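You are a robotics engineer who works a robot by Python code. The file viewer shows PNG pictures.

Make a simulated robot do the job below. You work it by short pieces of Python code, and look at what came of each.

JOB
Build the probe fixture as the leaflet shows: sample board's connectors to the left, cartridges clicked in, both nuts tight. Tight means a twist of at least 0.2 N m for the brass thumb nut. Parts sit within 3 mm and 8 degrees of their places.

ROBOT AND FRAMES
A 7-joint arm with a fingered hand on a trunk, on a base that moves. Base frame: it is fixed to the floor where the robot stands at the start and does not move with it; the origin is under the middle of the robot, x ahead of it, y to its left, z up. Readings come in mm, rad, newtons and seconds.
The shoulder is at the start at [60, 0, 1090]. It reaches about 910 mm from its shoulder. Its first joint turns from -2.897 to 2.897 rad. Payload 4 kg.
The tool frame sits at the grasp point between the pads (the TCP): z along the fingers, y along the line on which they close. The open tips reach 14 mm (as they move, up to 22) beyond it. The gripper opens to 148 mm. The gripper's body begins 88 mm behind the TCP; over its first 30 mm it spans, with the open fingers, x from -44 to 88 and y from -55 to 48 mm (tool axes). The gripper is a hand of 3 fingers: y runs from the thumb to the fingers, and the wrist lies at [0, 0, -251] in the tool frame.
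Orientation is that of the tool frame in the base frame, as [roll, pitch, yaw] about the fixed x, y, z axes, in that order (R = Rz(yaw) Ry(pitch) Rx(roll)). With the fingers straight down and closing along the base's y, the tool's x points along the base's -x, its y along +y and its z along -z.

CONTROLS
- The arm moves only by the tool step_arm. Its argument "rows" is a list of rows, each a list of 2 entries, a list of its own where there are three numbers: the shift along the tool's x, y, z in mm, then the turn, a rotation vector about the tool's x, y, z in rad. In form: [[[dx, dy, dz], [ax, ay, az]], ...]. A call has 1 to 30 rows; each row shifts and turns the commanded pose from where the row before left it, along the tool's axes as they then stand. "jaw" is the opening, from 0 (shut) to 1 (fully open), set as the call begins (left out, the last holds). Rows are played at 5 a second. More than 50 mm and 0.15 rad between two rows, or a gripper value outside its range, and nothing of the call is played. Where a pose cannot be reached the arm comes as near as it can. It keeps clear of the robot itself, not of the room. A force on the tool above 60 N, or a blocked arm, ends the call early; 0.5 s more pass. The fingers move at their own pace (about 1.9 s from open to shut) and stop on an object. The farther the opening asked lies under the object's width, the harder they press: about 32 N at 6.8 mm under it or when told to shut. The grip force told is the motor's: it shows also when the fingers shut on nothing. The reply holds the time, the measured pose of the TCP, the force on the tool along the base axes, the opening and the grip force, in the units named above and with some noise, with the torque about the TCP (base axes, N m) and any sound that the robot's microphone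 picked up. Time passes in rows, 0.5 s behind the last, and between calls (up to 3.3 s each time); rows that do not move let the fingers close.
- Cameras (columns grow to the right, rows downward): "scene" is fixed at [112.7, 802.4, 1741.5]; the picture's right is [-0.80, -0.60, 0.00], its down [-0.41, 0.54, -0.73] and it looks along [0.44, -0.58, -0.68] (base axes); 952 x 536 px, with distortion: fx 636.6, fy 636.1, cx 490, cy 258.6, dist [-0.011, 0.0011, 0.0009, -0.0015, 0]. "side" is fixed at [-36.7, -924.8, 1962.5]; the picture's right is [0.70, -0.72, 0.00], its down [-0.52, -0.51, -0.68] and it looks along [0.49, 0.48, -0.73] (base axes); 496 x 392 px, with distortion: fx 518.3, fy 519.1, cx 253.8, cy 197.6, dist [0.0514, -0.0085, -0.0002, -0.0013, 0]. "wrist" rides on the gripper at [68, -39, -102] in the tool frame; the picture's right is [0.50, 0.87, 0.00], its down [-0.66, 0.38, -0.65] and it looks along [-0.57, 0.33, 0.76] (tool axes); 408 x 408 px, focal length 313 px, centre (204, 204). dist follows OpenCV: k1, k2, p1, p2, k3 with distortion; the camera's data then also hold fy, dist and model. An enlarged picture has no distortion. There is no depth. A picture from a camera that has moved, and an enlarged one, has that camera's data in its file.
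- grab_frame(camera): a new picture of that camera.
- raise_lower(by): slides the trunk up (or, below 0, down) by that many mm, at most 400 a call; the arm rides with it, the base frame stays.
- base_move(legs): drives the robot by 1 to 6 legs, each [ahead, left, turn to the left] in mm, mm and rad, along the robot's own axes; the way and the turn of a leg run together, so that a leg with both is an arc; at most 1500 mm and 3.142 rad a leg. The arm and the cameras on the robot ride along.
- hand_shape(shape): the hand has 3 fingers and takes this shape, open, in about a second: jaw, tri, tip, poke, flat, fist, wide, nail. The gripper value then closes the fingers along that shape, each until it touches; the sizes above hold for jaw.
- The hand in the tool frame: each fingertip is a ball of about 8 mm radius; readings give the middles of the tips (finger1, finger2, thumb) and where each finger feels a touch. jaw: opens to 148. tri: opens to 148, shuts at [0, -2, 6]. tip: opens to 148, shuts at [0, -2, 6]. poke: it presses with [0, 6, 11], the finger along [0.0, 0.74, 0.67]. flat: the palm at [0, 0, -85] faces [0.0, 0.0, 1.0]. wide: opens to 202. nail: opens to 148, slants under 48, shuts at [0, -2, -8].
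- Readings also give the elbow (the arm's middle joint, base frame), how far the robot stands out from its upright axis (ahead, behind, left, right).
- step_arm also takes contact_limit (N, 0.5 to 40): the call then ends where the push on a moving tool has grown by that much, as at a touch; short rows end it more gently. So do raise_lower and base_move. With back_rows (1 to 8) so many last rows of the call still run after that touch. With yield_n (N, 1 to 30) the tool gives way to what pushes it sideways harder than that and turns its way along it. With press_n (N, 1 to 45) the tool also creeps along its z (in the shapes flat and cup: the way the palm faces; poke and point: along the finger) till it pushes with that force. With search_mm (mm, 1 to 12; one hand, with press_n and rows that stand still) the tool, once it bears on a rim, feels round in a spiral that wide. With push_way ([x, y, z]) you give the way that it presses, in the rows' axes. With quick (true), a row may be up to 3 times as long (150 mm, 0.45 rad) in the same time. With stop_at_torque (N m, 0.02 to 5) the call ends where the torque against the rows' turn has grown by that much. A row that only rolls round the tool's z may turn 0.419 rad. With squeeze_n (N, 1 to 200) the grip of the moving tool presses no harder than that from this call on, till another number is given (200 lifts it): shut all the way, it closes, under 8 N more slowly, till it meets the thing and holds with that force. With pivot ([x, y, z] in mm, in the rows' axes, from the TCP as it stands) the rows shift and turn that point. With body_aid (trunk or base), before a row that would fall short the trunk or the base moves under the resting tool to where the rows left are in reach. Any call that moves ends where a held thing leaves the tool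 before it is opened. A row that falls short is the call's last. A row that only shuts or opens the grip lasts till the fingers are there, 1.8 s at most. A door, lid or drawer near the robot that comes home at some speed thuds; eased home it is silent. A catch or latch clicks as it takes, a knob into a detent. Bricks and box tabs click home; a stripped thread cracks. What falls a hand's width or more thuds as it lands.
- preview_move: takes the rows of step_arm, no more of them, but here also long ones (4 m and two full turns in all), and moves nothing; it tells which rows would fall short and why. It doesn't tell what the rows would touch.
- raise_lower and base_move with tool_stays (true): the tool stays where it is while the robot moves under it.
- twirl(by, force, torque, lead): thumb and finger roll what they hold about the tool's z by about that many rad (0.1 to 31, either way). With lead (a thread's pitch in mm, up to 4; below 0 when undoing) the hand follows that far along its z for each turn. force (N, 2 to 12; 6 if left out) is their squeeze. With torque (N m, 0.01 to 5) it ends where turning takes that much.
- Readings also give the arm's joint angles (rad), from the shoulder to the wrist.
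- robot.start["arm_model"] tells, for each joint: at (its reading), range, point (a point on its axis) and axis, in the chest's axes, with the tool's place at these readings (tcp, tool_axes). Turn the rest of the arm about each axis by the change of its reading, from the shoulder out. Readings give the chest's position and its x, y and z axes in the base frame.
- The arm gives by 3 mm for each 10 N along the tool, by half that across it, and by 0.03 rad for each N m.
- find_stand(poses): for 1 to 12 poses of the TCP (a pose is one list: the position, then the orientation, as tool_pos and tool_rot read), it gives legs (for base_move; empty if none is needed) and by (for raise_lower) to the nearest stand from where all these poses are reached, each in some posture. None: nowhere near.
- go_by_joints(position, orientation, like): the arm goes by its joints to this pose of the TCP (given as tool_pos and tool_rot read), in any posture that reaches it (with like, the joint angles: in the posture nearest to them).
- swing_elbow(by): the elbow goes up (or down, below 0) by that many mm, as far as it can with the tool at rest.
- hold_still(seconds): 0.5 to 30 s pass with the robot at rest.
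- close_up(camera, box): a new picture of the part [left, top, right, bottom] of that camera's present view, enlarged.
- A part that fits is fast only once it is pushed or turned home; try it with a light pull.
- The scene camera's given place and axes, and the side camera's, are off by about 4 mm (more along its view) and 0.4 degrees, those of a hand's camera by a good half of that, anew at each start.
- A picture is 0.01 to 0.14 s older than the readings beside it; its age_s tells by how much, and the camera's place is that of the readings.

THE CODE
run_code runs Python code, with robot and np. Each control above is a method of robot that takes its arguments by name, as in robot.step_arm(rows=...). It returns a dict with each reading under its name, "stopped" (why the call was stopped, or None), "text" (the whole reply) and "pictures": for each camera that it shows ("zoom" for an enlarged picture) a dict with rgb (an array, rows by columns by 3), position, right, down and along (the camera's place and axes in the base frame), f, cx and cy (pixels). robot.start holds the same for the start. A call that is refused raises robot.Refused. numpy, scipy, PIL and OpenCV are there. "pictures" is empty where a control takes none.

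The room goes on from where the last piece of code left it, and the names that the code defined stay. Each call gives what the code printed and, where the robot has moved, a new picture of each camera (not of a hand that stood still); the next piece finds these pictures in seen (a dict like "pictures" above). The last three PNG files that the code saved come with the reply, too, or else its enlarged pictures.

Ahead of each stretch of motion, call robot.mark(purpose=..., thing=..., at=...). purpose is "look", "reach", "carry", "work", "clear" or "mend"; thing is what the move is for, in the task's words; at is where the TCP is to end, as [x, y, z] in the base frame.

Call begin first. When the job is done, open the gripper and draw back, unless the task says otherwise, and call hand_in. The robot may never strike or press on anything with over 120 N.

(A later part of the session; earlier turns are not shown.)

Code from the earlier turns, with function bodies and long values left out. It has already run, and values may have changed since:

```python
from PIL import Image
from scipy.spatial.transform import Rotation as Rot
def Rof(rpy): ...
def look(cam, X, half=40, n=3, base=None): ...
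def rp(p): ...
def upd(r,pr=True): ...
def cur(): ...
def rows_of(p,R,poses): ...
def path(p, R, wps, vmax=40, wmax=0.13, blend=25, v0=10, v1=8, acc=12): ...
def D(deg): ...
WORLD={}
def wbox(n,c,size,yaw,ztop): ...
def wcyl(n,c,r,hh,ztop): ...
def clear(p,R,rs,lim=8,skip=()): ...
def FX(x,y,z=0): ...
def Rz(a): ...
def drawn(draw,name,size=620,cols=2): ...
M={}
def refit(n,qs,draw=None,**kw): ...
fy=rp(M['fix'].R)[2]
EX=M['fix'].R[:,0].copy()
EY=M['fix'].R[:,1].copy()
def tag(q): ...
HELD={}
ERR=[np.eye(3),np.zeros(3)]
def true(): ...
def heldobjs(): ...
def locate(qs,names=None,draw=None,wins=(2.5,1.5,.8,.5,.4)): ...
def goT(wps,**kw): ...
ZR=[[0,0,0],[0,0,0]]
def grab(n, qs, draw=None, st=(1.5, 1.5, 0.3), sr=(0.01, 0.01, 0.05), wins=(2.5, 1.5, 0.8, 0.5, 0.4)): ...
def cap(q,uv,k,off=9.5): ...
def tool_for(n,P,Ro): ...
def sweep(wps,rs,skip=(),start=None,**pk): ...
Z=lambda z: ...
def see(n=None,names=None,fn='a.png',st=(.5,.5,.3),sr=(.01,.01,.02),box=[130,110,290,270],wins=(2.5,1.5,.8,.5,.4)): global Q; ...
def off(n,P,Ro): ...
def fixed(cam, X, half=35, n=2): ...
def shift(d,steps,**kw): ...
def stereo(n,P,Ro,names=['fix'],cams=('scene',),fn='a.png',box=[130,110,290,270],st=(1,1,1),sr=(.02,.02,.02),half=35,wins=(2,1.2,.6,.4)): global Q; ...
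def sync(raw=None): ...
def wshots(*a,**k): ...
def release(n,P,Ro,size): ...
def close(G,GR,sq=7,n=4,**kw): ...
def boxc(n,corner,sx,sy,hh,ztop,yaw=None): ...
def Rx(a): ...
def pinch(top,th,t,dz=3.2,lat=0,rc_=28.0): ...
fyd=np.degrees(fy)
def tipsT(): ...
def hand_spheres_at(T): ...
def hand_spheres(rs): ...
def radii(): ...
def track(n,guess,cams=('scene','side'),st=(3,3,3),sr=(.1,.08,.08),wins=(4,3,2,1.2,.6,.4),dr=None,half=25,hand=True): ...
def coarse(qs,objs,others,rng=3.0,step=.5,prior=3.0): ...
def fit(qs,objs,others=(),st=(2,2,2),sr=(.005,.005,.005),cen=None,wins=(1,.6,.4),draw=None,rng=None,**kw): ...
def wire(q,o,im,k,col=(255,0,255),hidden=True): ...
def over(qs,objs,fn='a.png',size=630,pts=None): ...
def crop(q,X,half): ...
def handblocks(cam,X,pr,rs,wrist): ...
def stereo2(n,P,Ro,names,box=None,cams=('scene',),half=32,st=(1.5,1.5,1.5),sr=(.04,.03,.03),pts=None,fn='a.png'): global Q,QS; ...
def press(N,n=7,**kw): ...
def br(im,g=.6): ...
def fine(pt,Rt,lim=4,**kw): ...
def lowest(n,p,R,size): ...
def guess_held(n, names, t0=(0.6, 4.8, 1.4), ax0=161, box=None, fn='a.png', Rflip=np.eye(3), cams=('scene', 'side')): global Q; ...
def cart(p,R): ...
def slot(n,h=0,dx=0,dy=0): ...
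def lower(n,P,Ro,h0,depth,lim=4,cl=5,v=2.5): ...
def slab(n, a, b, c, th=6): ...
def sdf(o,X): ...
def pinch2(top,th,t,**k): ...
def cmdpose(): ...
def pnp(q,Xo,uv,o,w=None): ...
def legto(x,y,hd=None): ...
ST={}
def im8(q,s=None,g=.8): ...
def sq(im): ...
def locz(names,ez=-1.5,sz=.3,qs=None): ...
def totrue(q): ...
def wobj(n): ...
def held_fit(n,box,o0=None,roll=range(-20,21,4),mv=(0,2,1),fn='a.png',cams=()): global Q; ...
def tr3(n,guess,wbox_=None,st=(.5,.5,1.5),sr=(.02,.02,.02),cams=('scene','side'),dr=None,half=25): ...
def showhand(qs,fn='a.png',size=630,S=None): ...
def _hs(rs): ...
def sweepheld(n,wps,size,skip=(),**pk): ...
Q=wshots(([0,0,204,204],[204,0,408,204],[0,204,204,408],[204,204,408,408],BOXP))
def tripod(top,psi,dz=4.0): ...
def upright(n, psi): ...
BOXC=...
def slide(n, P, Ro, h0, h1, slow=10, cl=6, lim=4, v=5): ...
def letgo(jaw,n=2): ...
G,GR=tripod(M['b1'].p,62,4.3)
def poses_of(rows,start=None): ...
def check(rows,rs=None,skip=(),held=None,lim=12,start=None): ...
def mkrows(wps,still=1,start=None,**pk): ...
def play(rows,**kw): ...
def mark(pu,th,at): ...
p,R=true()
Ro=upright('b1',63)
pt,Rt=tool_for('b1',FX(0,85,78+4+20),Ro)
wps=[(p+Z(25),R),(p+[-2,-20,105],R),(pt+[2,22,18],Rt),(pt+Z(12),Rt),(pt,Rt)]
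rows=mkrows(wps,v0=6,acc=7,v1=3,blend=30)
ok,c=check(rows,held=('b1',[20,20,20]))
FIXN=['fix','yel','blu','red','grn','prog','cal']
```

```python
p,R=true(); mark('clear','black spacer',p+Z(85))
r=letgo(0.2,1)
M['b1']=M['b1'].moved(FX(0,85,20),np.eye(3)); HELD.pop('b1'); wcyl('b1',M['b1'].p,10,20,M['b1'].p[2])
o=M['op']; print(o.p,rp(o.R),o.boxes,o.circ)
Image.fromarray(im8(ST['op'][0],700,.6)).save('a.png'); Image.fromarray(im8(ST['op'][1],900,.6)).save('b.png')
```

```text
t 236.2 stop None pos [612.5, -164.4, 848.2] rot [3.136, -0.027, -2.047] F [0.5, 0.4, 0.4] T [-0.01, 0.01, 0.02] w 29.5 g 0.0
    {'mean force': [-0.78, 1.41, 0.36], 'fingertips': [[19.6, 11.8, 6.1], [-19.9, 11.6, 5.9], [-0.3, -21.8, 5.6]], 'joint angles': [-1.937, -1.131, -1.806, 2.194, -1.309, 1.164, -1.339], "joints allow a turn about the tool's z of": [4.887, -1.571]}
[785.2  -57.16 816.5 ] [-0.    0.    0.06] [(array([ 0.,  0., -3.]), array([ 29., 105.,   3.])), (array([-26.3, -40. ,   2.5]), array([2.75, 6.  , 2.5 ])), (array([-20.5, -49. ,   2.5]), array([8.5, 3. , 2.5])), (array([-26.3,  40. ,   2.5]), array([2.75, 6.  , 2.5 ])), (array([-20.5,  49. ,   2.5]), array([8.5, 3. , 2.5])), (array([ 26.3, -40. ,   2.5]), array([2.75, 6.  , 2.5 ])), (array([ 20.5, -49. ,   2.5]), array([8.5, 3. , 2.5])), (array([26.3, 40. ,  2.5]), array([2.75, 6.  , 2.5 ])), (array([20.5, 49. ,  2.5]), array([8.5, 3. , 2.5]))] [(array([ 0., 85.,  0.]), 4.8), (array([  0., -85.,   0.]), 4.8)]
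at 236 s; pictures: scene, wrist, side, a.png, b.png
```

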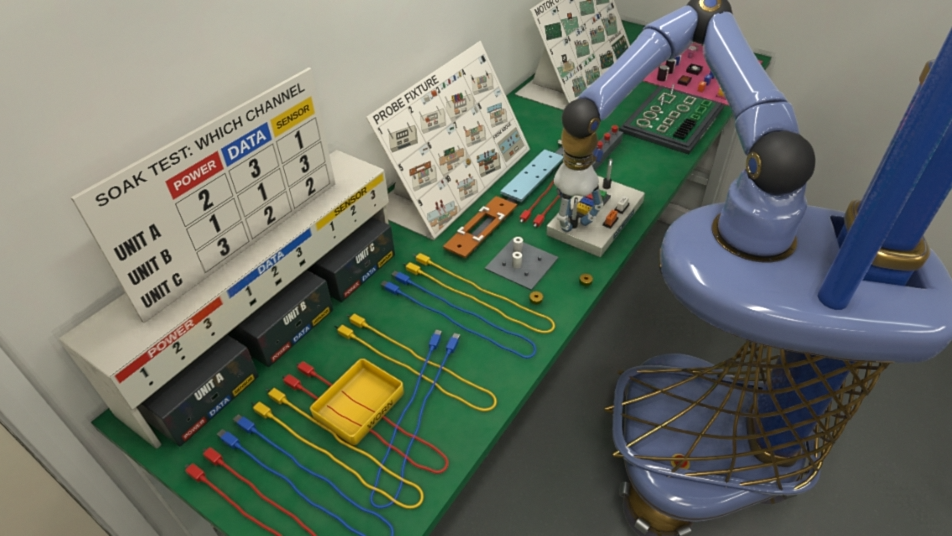

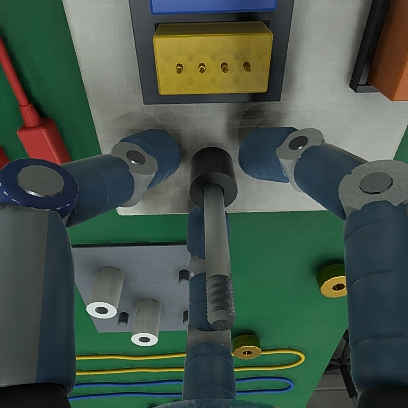

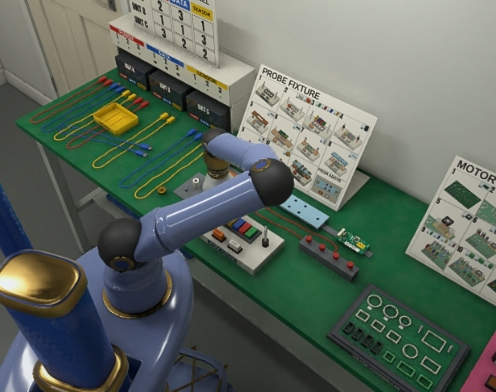

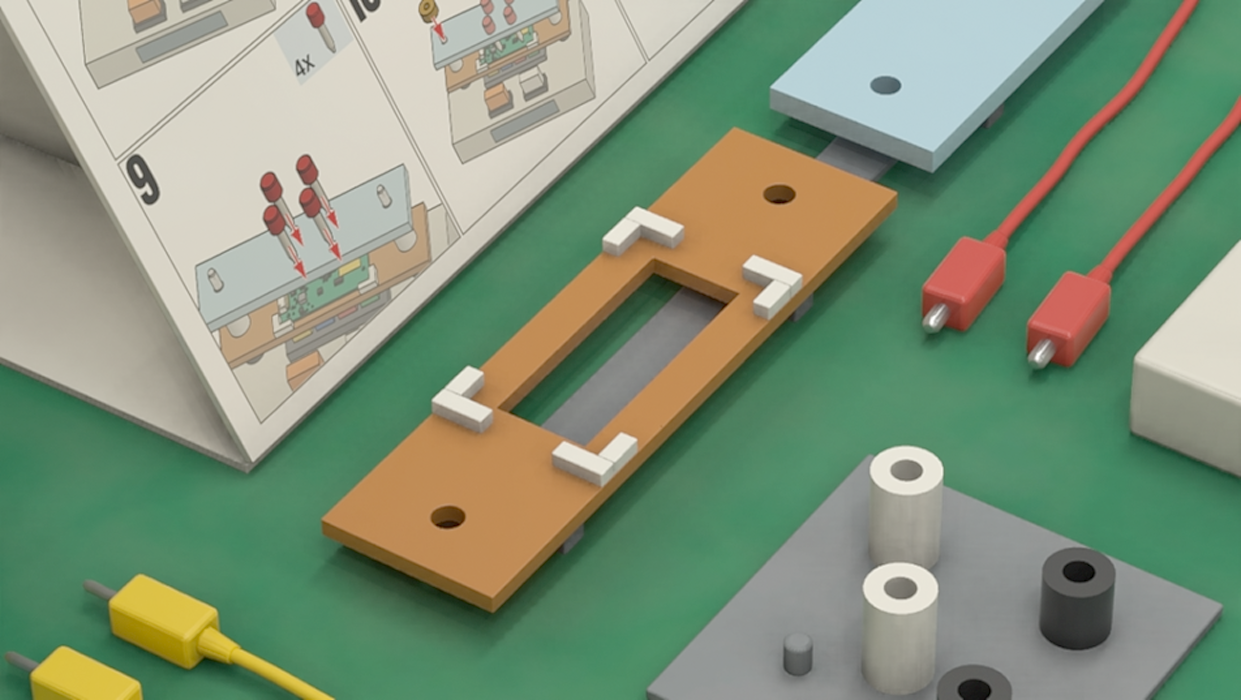

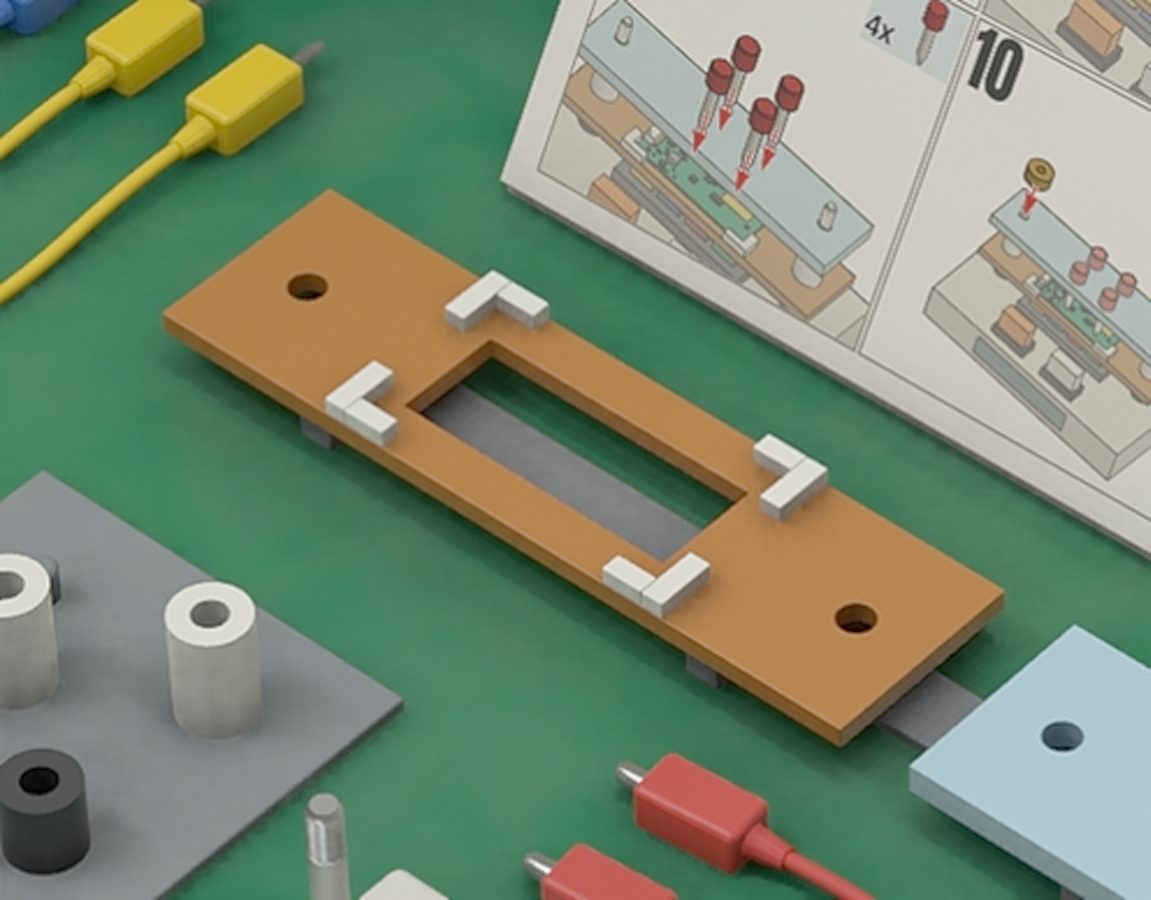

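```python
o=M['op']; Rd,t=fit(ST['op'],[o],[],st=(1,1,.5),sr=(.002,.002,.005),wins=(1,.6,.4)); print(Rd@o.p+t-o.p,np.degrees(rp(Rd@o.R)))
def plateworld(n,P,yaw,th,br):
    for k in list(WORLD):
        if k.startswith(n+'_'): del WORLD[k]
    wbox(n,P,[58,210,th],yaw,P[2])
    if br:
        for i,(c,hs) in enumerate(M[n].boxes[1:]): wbox(f'{n}_{i}',np.array(P)+Rz(yaw)@c,2*hs,yaw,P[2]+5)
plateworld('op',o.p,fy,6,True); plateworld('bp',M['bp'].p,fy,8,False)
for n in('op','bp'):
    for s in(-1,1): wbox(f'sup{n}{s}',M[n].p+s*60*EY,[58,10,11],fy,810.5)
G,GR=o.p-14*EX+Z(-2.2+5.8),D(fyd+90)
print(clear(G,GR,[54.5]*3,15)); print(clear(G,GR,[50]*3,15))
print('place',clear(G-o.p+FX(0,0,26.5),GR,[54.5]*3,15))
p,R=true(); ax=FX(0,85,0)
wps=[(np.array([ax[0],ax[1],948.]),D(63)),(G+[-22,-12,112],GR),(G+Z(55),GR),(G+Z(20),GR)]
rows=mkrows(wps,v0=8,acc=10,v1=3,blend=22); check(rows[:3],[35]*3); ok,c=check(rows,[54.5]*3)
```

```text
coarse [0. 0. 0.] 4.28 fit dt [ 0.08 -0.01 -0.01] dr(deg) [-0.01  0.06  0.  ] sd [0.04 0.03 0.04] [0.03 0.06 0.03] [(572, 577), (576, 577)]
[ 0.08 -0.01 -0.01] [-0.    0.06  3.6 ]
{'table': (4.9, 'f1'), 'op': (3.7, 'f2'), 'op_0': (4.4, 'f1'), 'op_1': (3.8, 'f1'), 'op_2': (4.4, 'f2'), 'op_3': (3.8, 'f2'), 'supop-1': (5.3, 'f1'), 'supop1': (5.3, 'f2')}
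{'table': (4.6, 'f1'), 'op': (-0.5, 'th'), 'op_0': (1.6, 'f1'), 'op_1': (1.6, 'f1'), 'op_2': (1.6, 'f2'), 'op_3': (1.6, 'f2'), 'supop-1': (5.0, 'f1'), 'supop1': (5.0, 'f2')}
place {'sock1': (11.7, 'f2'), 'sock2': (11.7, 'f1'), 'prog': (4.7, 'f2'), 'cal': (4.7, 'f1')}
3 rows; hand {'frame': (11.9, 'f1')} held {} 
14 rows; hand {'sock1': (9.7, 'f1'), 'prog': (2.7, 'f1'), 'op_0': (9.7, 'f1'), 'op_1': (9.3, 'f1'), 'op_2': (9.7, 'f2'), 'op_3': (9.3, 'f2')} held {}
at 236 s; pictures: scene, wrist, side
```

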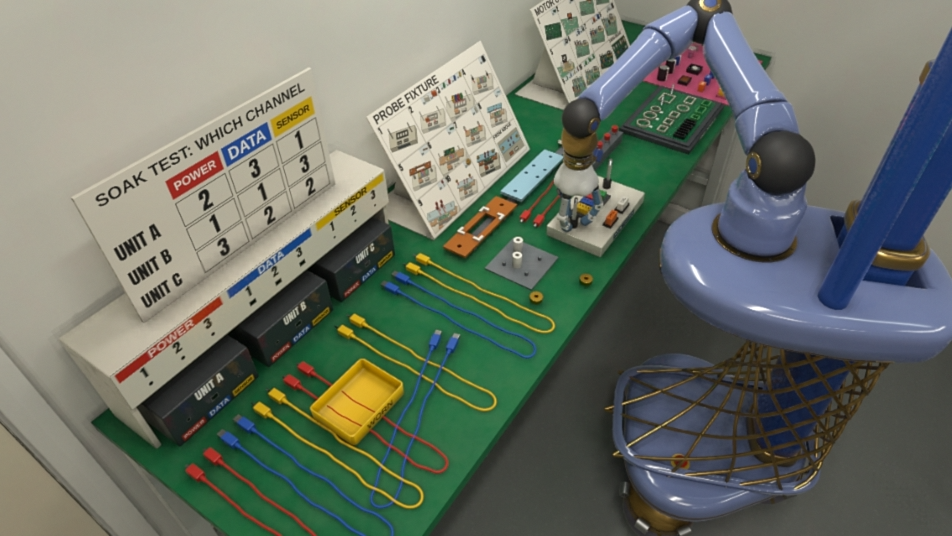

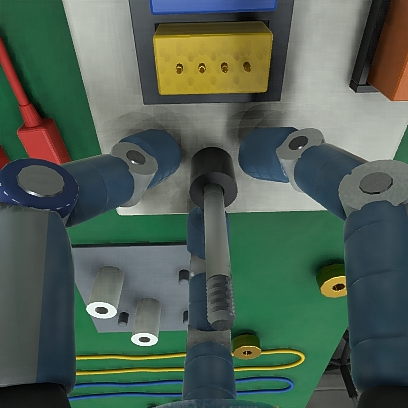

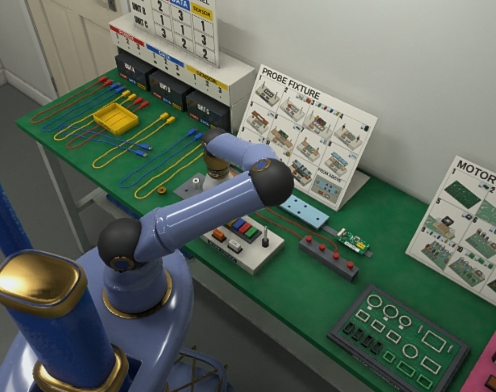

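```python
mark('reach','orange nest plate',G); r=play(rows,jaw=0.635)
see(None,['op','bp'],box=[100,100,320,320],wins=(1.5,1,.6,.4)); p,R=true(); print(G-p,p-cur()[0]); print((p+tipsT()@R.T-M['op'].p)@M['op'].R)
```

```text
t 239.1 stop None pos [770.2, -58.5, 839.3] rot [3.141, -0.004, -1.502] F [0.3, 0.1, 0.4] T [0.02, 0.03, 0.01] w 93.3 g 0.0
    {'fingertips': [[47.0, 27.4, 6.4], [-46.5, 26.4, 5.8], [0.2, -55.4, 5.7]], 'joint angles': [-2.409, -1.279, -1.93, 1.45, -1.225, 1.271, -2.149], "joints allow a turn about the tool's z of": [5.411, -0.873]}
 (pose moved since reply by [0.61 0.39 0.09] )
 coarse [ 0.54  0.54 -0.54] 4.28 fit dt [ 0.03  0.13 -0.05] dr(deg) [ 0.13 -0.25 -0.06] sd [0.04 0.03 0.08] [0.05 0.1  0.02] [(163, 163), (101, 101), (160, 160), (223, 223)]
 true [770.25 -58.78 839.98] tilt(deg) [-0.29 -0.25] yaw 93.94
[  0.98   0.75 -19.88] [-0.56 -0.66  0.59]
[[-42.18 -47.87  17.41]
 [-41.73  45.64  17.63]
 [ 40.35  -0.57  17.49]]
at 239 s; pictures: scene, wrist, side, a.png
```

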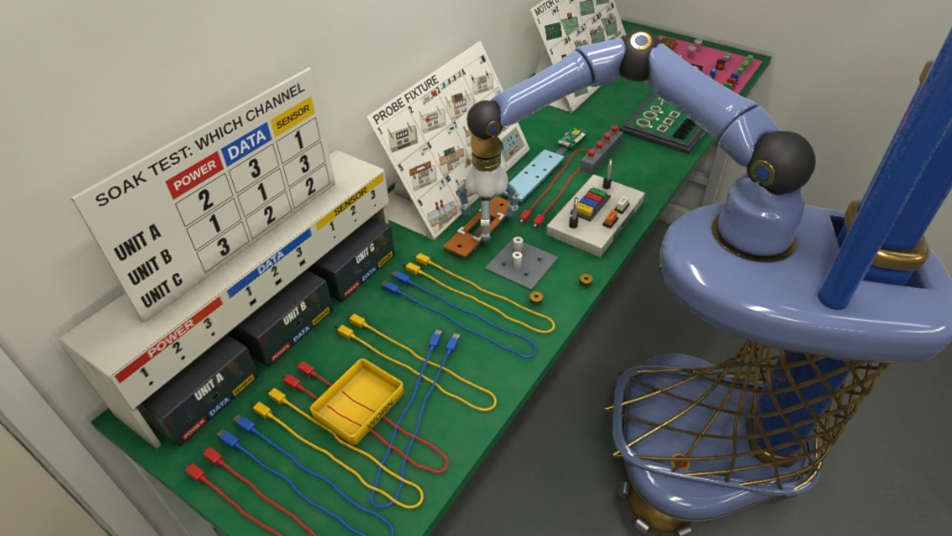

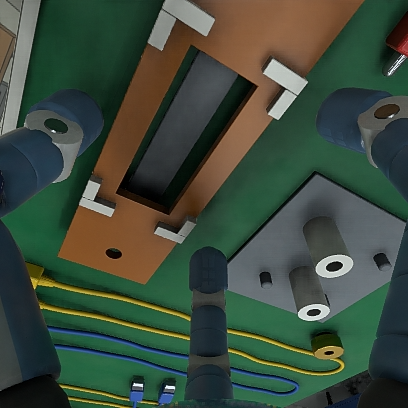

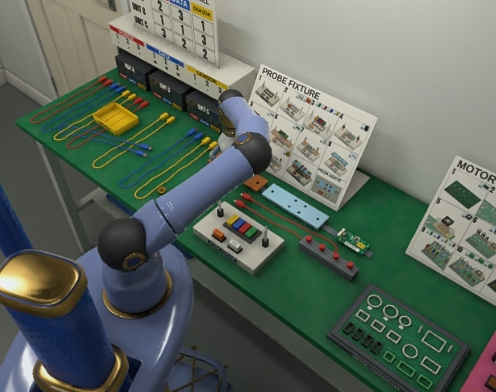

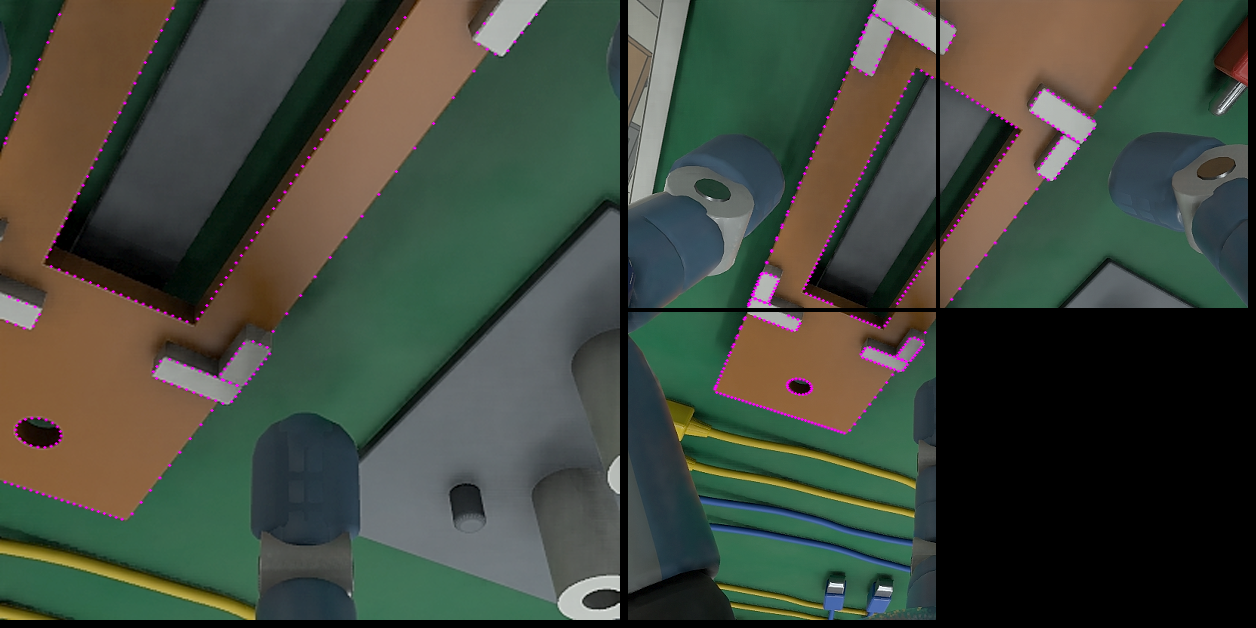

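```python
G=M['op'].p-13.8*EX+Z(-2.7+5.9)
r=goT([(G+Z(10),GR),(G,GR)],vmax=6,v0=5,v1=2,acc=2,blend=4,still=0,contact_limit=4)
see(None,['op'],box=[100,100,320,320],wins=(1,.6,.4)); p,R=true(); print(G-p); print((p+tipsT()@R.T-M['op'].p)@M['op'].R); assert np.linalg.norm(G-p)<3
r=upd(robot.step_arm(rows=rows_of(p,R,[(G,GR)])+[ZR]*4,jaw=0.3,squeeze_n=10))
def hplate(n,names,fn='a.png',rng=6,st=(2,2,1),sr=(.02,.02,.03),cams=()):
    global Q
    Q=wshots(([0,0,204,204],[204,0,408,204],[0,204,204,408],[204,204,408,408])); 
    if names: locate(Q,names,wins=(1,.6,.4))
    pc,Rc_=cur(); o=heldobjs()[n] if n in HELD else M[n].moved(ERR[0].T@(M[n].p-ERR[1]),ERR[0].T@M[n].R)
    d,s=coarse(Q,[o],[],rng,rng/7,5); HELD[n]=(Rc_.T@(o.p+d-pc),Rc_.T@o.R); o=heldobjs()[n]
    qs=Q+[fixed(c,ERR[0]@o.p+ERR[1],75,3) for c in cams]; dr={}
    grab(n,qs,None,st=st,sr=sr,wins=(1.5,1,.6,.4)); grab(n,qs,dr,st=(.5,.5,.5),sr=sr,wins=(.6,.4,.3)); drawn(dr,fn,420,3)
    t,Rr=HELD[n]; print(' tips in part frame',((tipsT()-t)@Rr).round(1).tolist())
hplate('op',None)
```

```text
t 240.6 stop None pos [771.8, -58.2, 820.0] rot [-3.135, -0.001, -1.511] F [0.2, -0.3, 0.0] T [0.01, -0.02, 0.04] w 93.3 g 0.0
    {'fingertips': [[47.0, 27.4, 6.4], [-46.5, 26.4, 5.8], [0.2, -55.4, 5.7]], 'joint angles': [-2.433, -1.274, -2.009, 1.445, -1.203, 1.192, -2.149], "joints allow a turn about the tool's z of": [5.411, -0.873]}
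 (pose moved since reply by [0.58 0.86 0.6 ] )
 coarse [-0.   -0.    1.07] 4.24 fit dt [0.27 0.08 0.11] dr(deg) [ 0.05 -0.13 -0.09] sd [0.02 0.03 0.05] [0.03 0.08 0.02] [(105, 105), (105, 105), (221, 221), (5, 5), (246, 246)]
 true [772.1  -57.42 819.42] tilt(deg) [0.07 0.08] yaw 93.41
[-0.67 -0.6   0.28]
[[-40.64 -46.34  -3.58]
 [-39.33  47.16  -2.85]
 [ 42.32   0.19  -2.71]]
t 242.1 stop None pos [770.5, -58.7, 818.9] rot [-3.135, -0.001, -1.511] F [0.2, -0.5, 0.9] T [-0.03, -0.01, -0.02] w 70.5 g 9.9
    {'mean force': [0.06, -0.31, 0.07], 'fingertips': [[32.0, 22.4, 5.1], [-32.5, 21.9, 5.1], [-0.3, -45.9, 5.6]], 'touch': [[32.3, 17.0, 6.0], [-33.1, 17.3, 4.9], [0.2, -40.9, 5.9]], 'joint angles': [-2.431, -1.272, -2.007, 1.45, -1.203, 1.192, -2.147], "joints allow a turn about the tool's z of": [5.411, -0.873]}
 (pose moved since reply by [-0.59  0.53  1.03] )
 coarse [-0.   -0.57 -0.  ] 4.09 fit dt [0.21 0.12 0.1 ] dr(deg) [ 0.01  0.19 -0.31] sd [0.02 0.04 0.07] [0.04 0.1  0.03] [(95, 96), (109, 109), (208, 211), (5, 5)]
 held op [  0.06 -11.5    3.04] [179.94  -0.36 -89.83] world [781.13 -57.61 815.75] [0.02 0.19 3.29]
 coarse [0.   0.   0.18] 4.27 fit dt [ 0.    0.   -0.18] dr(deg) [ 0.   -0.01 -0.  ] sd [0.02 0.03 0.07] [0.04 0.1  0.02] [(95, 96), (108, 109), (211, 214), (6, 6)]
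 held op [  0.06 -11.51   3.04] [179.94  -0.35 -89.83] world [781.13 -57.61 815.75] [0.02 0.18 3.29]
 tips in part frame [[-33.8, -32.0, -2.3], [-33.5, 32.5, -2.2], [34.4, 0.5, -2.3]]
at 242 s; pictures: scene, wrist, side, a.png
```

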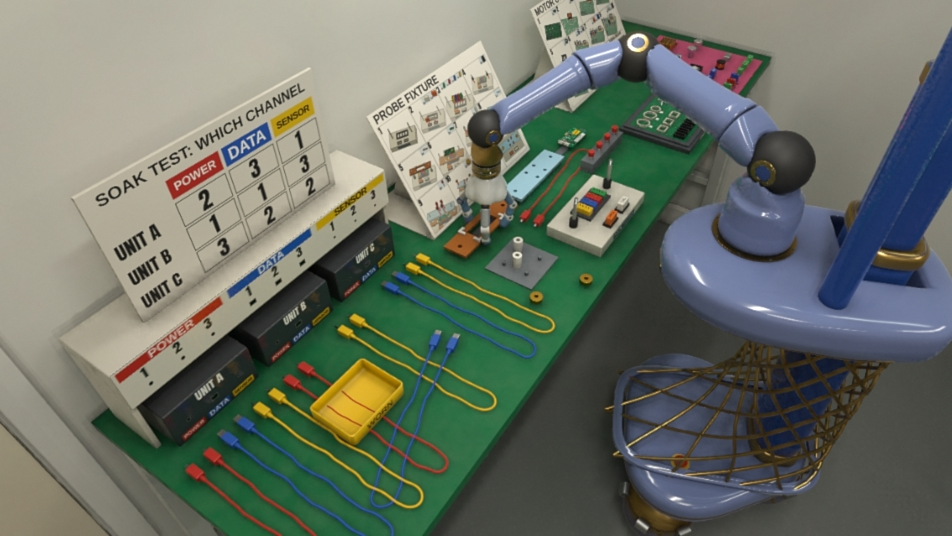

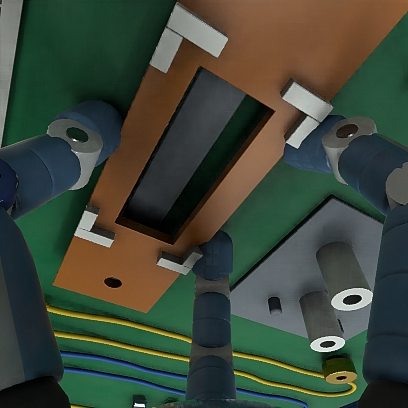

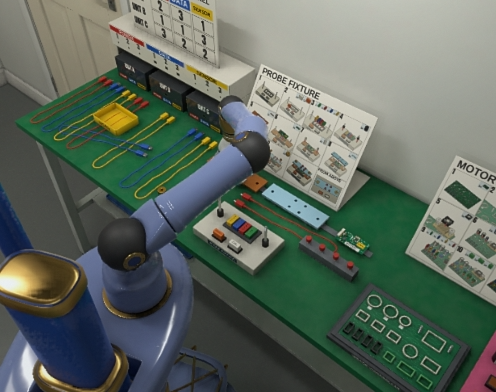

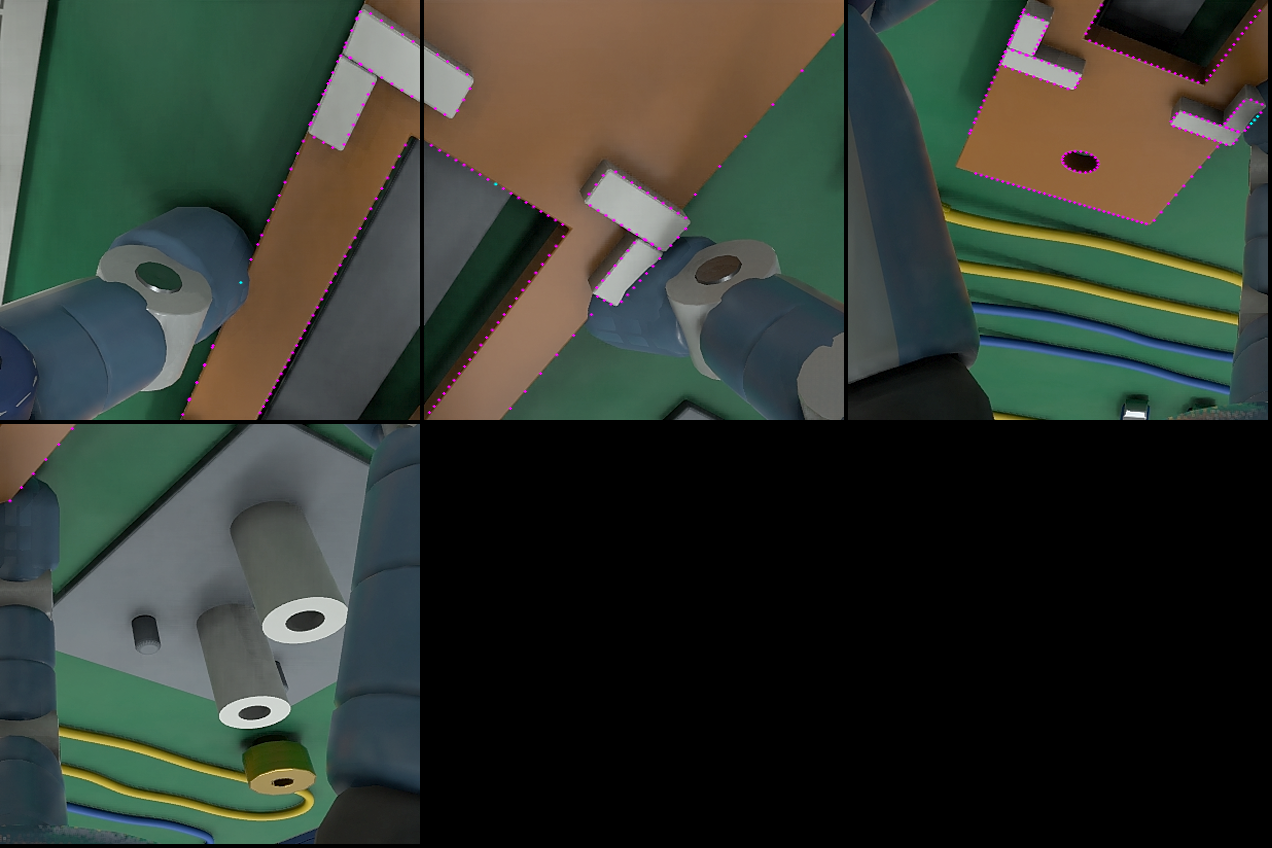

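```python
for k in list(WORLD):
    if k=='op' or k.startswith('op_'): del WORLD[k]
RF=Rz(fy); p,R=true(); pt,Rt=tool_for('op',FX(0,0,78+4+6),RF)
wps=[(p+Z(30),R),(p+[-15,-25,112],R),(pt+[22,26,20],Rt),(pt+Z(13),Rt),(pt,Rt)]
rows=mkrows(wps,v0=4,acc=6,v1=3,vmax=34,blend=35); ok,c=check(rows,held=('op',[58,210,6])); assert ok and c>3
mark('carry','orange nest plate',tool_for('op',FX(0,0,26),RF)[0]); r=play(rows)
hplate('op',FIXN+['b1','b2'],cams=('scene',),rng=3); off('op',FX(0,0,26),RF)
```

```text
17 rows; hand {'table': (7.1, 'f1')} held {'supop-1': 3.1, 'supop1': 3.1, 'postL': 4.2, 'postR': 4.2} 
t 245.8 stop None pos [605.7, -248.0, 921.4] rot [-3.137, -0.005, -1.504] F [-0.8, 0.3, -0.3] T [0.02, 0.02, 0.04] w 71.1 g 10.6
    {'fingertips': [[33.5, 19.3, 4.6], [-32.5, 20.0, 5.6], [0.3, -47.6, 6.4]], 'touch': [[32.5, 15.1, 4.9], [-33.1, 15.0, 5.4], [-0.4, -42.8, 5.2]], 'joint angles': [-1.576, -0.909, -1.649, 2.253, -1.07, 1.124, -2.215], "joints allow a turn about the tool's z of": [5.934, -0.873]}
 (pose moved since reply by [ 0.68 -1.11  0.13] )
 coarse [-0.   -1.07 -0.  ] 3.93 fit dt [ 0.21 -0.11  0.86] dr(deg) [-0.01  0.02 -0.03] sd [0.49 0.38 0.68] [0.22 0.22 0.22] [(29, 30), (1, 1)]
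 true [ 606.17 -247.92  920.67] tilt(deg) [ 0.19 -0.29] yaw 94.01
 coarse [ 0.57 -0.57  1.14] 3.54 fit dt [-0.11  0.09  0.14] dr(deg) [-0.05 -0.54  0.22] sd [0.02 0.03 0.04] [0.04 0.11 0.03] [(92, 99), (96, 104), (185, 213), (4, 4), (341, 397)]
 held op [  0.69 -13.65   2.19] [179.85   0.18 -90.05] world [ 619.83 -247.67  918.53] [-0.45 -0.35  4.06]
 coarse [ 0.    0.   -0.18] 3.63 fit dt [-0.02  0.07  0.15] dr(deg) [ 0.02 -0.3  -0.01] sd [0.02 0.03 0.04] [0.04 0.11 0.03] [(86, 99), (96, 104), (172, 212), (5, 5), (315, 397)]
 held op [  0.62 -13.63   2.21] [179.85   0.48 -90.03] world [ 619.82 -247.6   918.5 ] [-0.45 -0.65  4.05]
 tips in part frame [[-33.0, -32.9, -2.2], [-33.6, 33.2, -3.0], [33.9, 0.3, -4.5]]
 part minus target (fixture axes) [ 3.    0.29 63.32] rot [-0.45 -0.65  0.46]
at 246 s; pictures: scene, wrist, side, a.png
```

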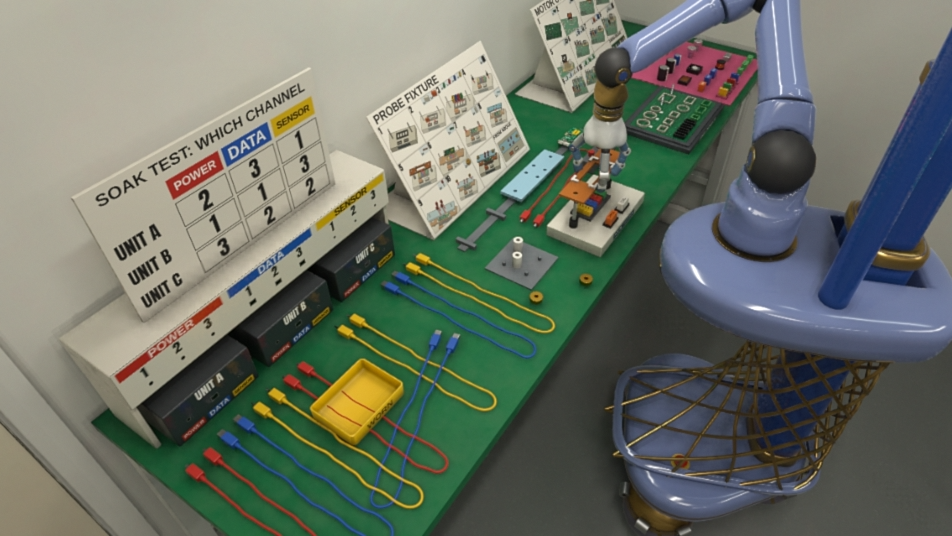

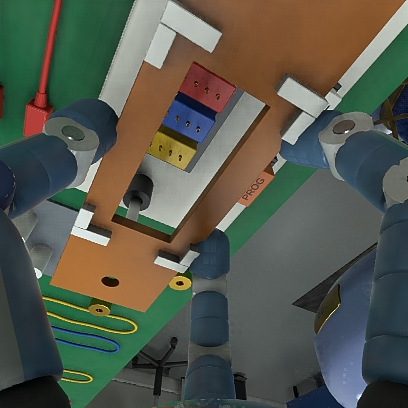

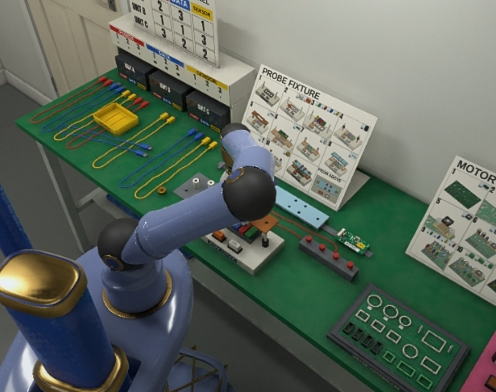

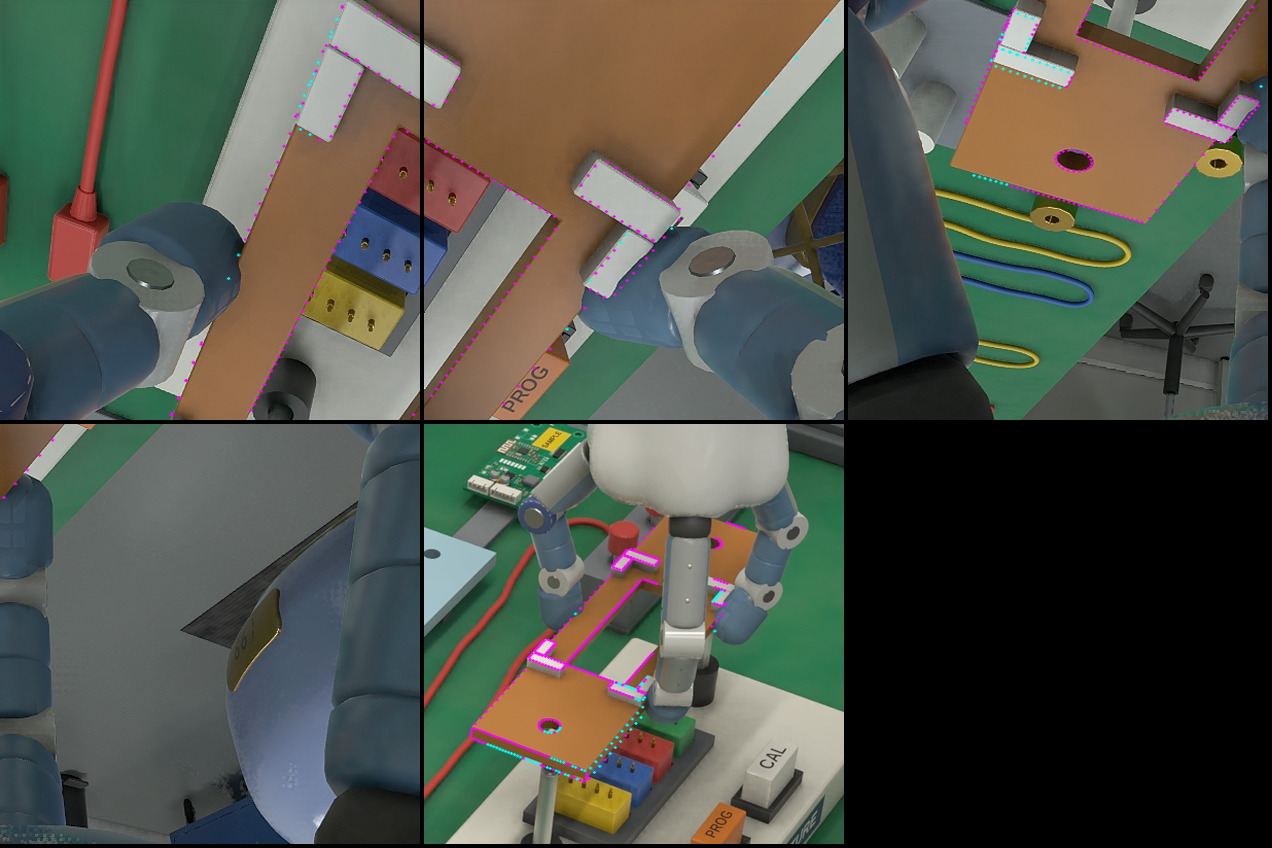

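```python
o=M['op']; A_=np.array
o.boxes=[(A_([0,72.5,-3.]),A_([29,32.5,3.])),(A_([0,-72.5,-3.]),A_([29,32.5,3.])),(A_([22,0,-3.]),A_([7,40,3.])),(A_([-22,0,-3.]),A_([7,40,3.]))]+o.boxes[1:]
OPBR=o.boxes[4:]
Q=wshots(([0,0,204,204],[204,0,408,204],[0,204,204,408],[204,204,408,408],[110,50,290,230]))
for k in range(2): grab('op',Q[:4],None,st=(1,1,1),sr=(.02,.02,.02),wins=(1,.6,.4,.3))
dr={}; locate(Q,FIXN+['b1','b2','n1','n2','base'],draw=dr,wins=(1.5,1,.6,.4)); off('op',FX(0,0,26),RF)
o=heldobjs()['op']; ot=o.moved(ERR[0]@o.p+ERR[1],ERR[0]@o.R)
d2={}; o2=tr3('op',(ot.p,ot.R),None,st=(1,1,1),sr=(.004,.004,.004),cams=('scene',),dr=d2,half=75); dr.update(d2); drawn(dr,'a.png',420,3)
```

```text
coarse [ 0.    0.   -0.36] 3.88 fit dt [-0.24  0.43 -0.93] dr(deg) [ 0.34  0.76 -0.01] sd [0.03 0.03 0.07] [0.05 0.11 0.03] [(97, 100), (102, 104), (210, 212), (4, 4)]
 held op [  0.17 -13.42   3.5 ] [-179.75   -0.26  -90.02] world [ 619.58 -247.17  917.21] [-0.05  0.09  4.03]
 coarse [0. 0. 0.] 4.01 fit dt [-0.    0.   -0.01] dr(deg) [ 0.01  0.01 -0.  ] sd [0.03 0.03 0.07] [0.05 0.11 0.03] [(98, 99), (102, 104), (210, 212), (4, 4)]
 held op [  0.16 -13.42   3.51] [-179.75   -0.26  -90.02] world [ 619.57 -247.17  917.2 ] [-0.05  0.09  4.03]
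 coarse [-0.   -1.07 -0.54] 3.46 fit dt [ 0.53  0.31 -0.09] dr(deg) [-0.19  0.41  0.19] sd [0.12 0.08 0.15] [0.05 0.09 0.03] [(243, 259), (150, 150), (49, 58), (421, 443)]
 true [ 605.85 -248.35  922.16] tilt(deg) [ 0.58 -0.11] yaw 93.79
 part minus target (fixture axes) [ 2.47  0.3  63.6 ] rot [ 0.1  -0.31  0.23]
 coarse [0.36 1.07 0.36] 3.61 fit dt [ 0.28 -0.62 -0.3 ] dr(deg) [-0.32  0.46  0.22] sd [0.34 0.68 0.54] [0.05 0.11 0.05] [(395, 398)]
  op [0.66 0.41 0.05] [-0.29  0.48  0.22]
at 246 s; pictures: a.png
```

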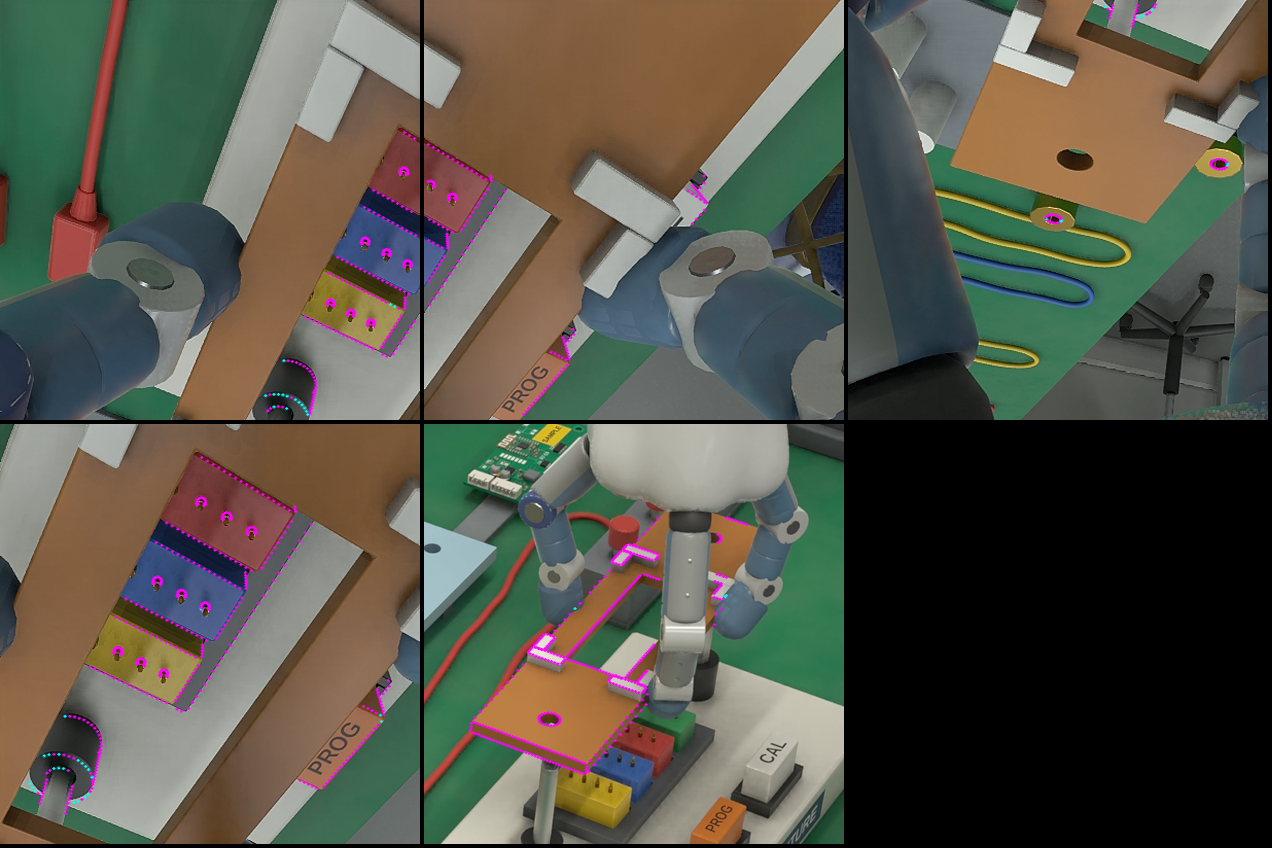

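```python
qs=[look('scene',FX(0,60,80),45,3),look('scene',FX(0,-60,80),45,3),look('side',FX(0,-85,80),40,3)]
for q in qs: q['pr']=true(); q['rs']=radii()
dr={}; Rd,t=fit(qs,[ot],[],st=(1,1,1),sr=(.006,.006,.006),wins=(1,.6,.4,.3),draw=dr); o2=ot.moved(Rd@ot.p+t,Rd@ot.R)
print((o2.p-FX(0,0,26))@RF,np.degrees(Rot.from_matrix(RF.T@o2.R).as_rotvec()))
Rd2,t2=fit(qs,[M['fix']],[o2]+[M[k] for k in M if k not in('fix','op')],st=(.5,.5,.5),sr=(.002,.002,.002),wins=(.6,.4,.3),draw=dr); print('posts',[((Rd2@FX(0,y,78)+t2)-FX(0,y,78))@RF for y in(85,-85)])
drawn(dr,'a.png',420,3)
```

```text
coarse [0.36 1.07 0.36] 2.93 fit dt [ 0.16 -0.38 -0.08] dr(deg) [-0.32  0.64  0.24] sd [0.04 0.06 0.04] [0.03 0.08 0.03] [(391, 398), (395, 398), (147, 319)]
[ 3.03  0.96 63.88] [-0.18  0.34  0.47]
 coarse [0. 0. 0.] 3.47 fit dt [ 0.04  0.   -0.14] dr(deg) [ 0.03 -0.04 -0.02] sd [0.04 0.07 0.06] [0.06 0.06 0.03] [(360, 370), (92, 95), (261, 280)]
posts [array([ 0.02, -0.04, -0.1 ]), array([-0.05, -0.04, -0.18])]
at 246 s; pictures: a.png
```

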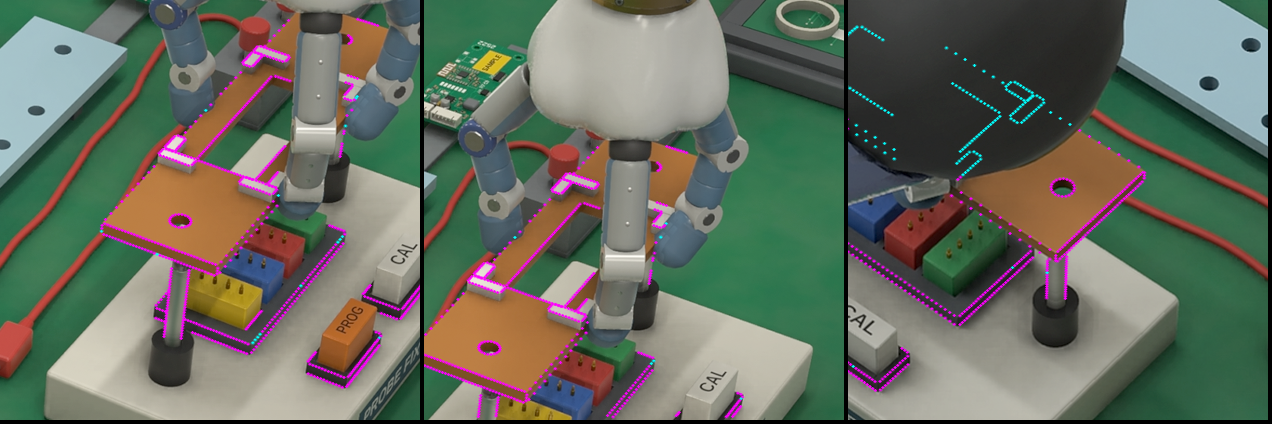

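```python
def seterr(n,otrue):
    o=heldobjs()[n]; ERR[0]=otrue.R@o.R.T; ERR[1]=otrue.p-ERR[0]@o.p
sync(); seterr('op',o2); off('op',FX(0,0,26),RF)
def slide(n,P,Ro,h0,h1,slow=10,cl=6,lim=4,v=5,settle=0):
    pt,Rt=tool_for(n,np.array(P)+Z(h0),Ro); p,R=true(); d=pt-p
    assert np.hypot(*d[:2])<lim and abs(d[2])<12 and Rot.from_matrix(Rt@R.T).magnitude()<.1, f'too far {d}'
    poses=[(pt,Rt)]; h=h0
    for k in range(settle): h-=1; poses.append((pt+Z(h-h0),Rt))
    while h>h1+1e-6:
        s=2.5 if (h0-h<slow or h-h1<5) else v; h=max(h1,h-s); poses.append((pt+Z(h-h0),Rt))
    rows=rows_of(p,R,poses); assert len(rows)<=30
    return upd(robot.step_arm(rows=rows,contact_limit=cl))
r=slide('op',FX(0,0,26),RF,61.5,0.3,slow=9,cl=6,settle=1)
hplate('op',FIXN+['b1','b2'],rng=3); off('op',FX(0,0,26),RF)
```

```text
part minus target (fixture axes) [ 3.03  0.96 63.88] rot [-0.18  0.34  0.47]
t 248.2 stop stopped in row 10: the force on the tool changed by as much as was asked; the commanded pose now lies on the row's line, as far along as the tool got pos [602.1, -249.2, 901.9] rot [-3.13, -0.002, -1.51] F [-0.2, 0.4, 1.5] T [-0.03, -0.02, 0.05] w 71.9 g 10.5
    {'fingertips': [[33.5, 19.3, 4.6], [-32.5, 20.0, 5.6], [0.3, -47.6, 6.4]], 'touch': [[33.4, 14.4, 4.9], [-32.9, 15.1, 5.0], [-0.3, -43.1, 5.7]], 'joint angles': [-1.588, -0.925, -1.703, 2.283, -1.131, 1.073, -2.176], "joints allow a turn about the tool's z of": [5.76, -0.873], 'stopped in row 10': "the force on the tool changed by as much as was asked; the commanded pose now lies on the row's line, as far along as the tool got"}
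 (pose moved since reply by [ 2.25 -1.23  1.41] )
 coarse [-0.   -0.54  1.61] 3.16 fit dt [0.69 0.13 0.31] dr(deg) [-0.32  0.4   0.26] sd [0.11 0.1  0.15] [0.12 0.1  0.05] [(236, 246), (157, 159), (34, 46), (32, 33)]
 true [ 603.68 -250.    901.39] tilt(deg) [1.04 0.22] yaw 93.16
 coarse [-0. -0. -0.] 3.9 fit dt [ 0.19 -0.01  0.38] dr(deg) [-0.09  0.21  0.03] sd [0.03 0.04 0.08] [0.05 0.11 0.03] [(99, 99), (103, 104), (202, 204), (4, 4)]
 held op [  0.19 -13.61   3.14] [-179.82   -0.47  -90.05] world [ 617.33 -249.43  898.5 ] [ 0.34 -0.58  3.21]
 coarse [ 0.   -0.18 -0.18] 4.0 fit dt [-0.01  0.19  0.12] dr(deg) [0.   0.14 0.  ] sd [0.03 0.04 0.07] [0.05 0.11 0.03] [(98, 100), (102, 103), (199, 204), (4, 4)]
 held op [  0.17 -13.6    3.2 ] [-179.81   -0.61  -90.06] world [ 617.32 -249.42  898.44] [ 0.35 -0.44  3.21]
 tips in part frame [[-32.9, -33.3, -1.6], [-33.5, 32.7, -2.9], [34.0, -0.2, -2.8]]
 part minus target (fixture axes) [ 0.4  -1.36 43.26] rot [ 0.35 -0.44 -0.37]
at 248 s; pictures: scene, wrist, side, a.png
```

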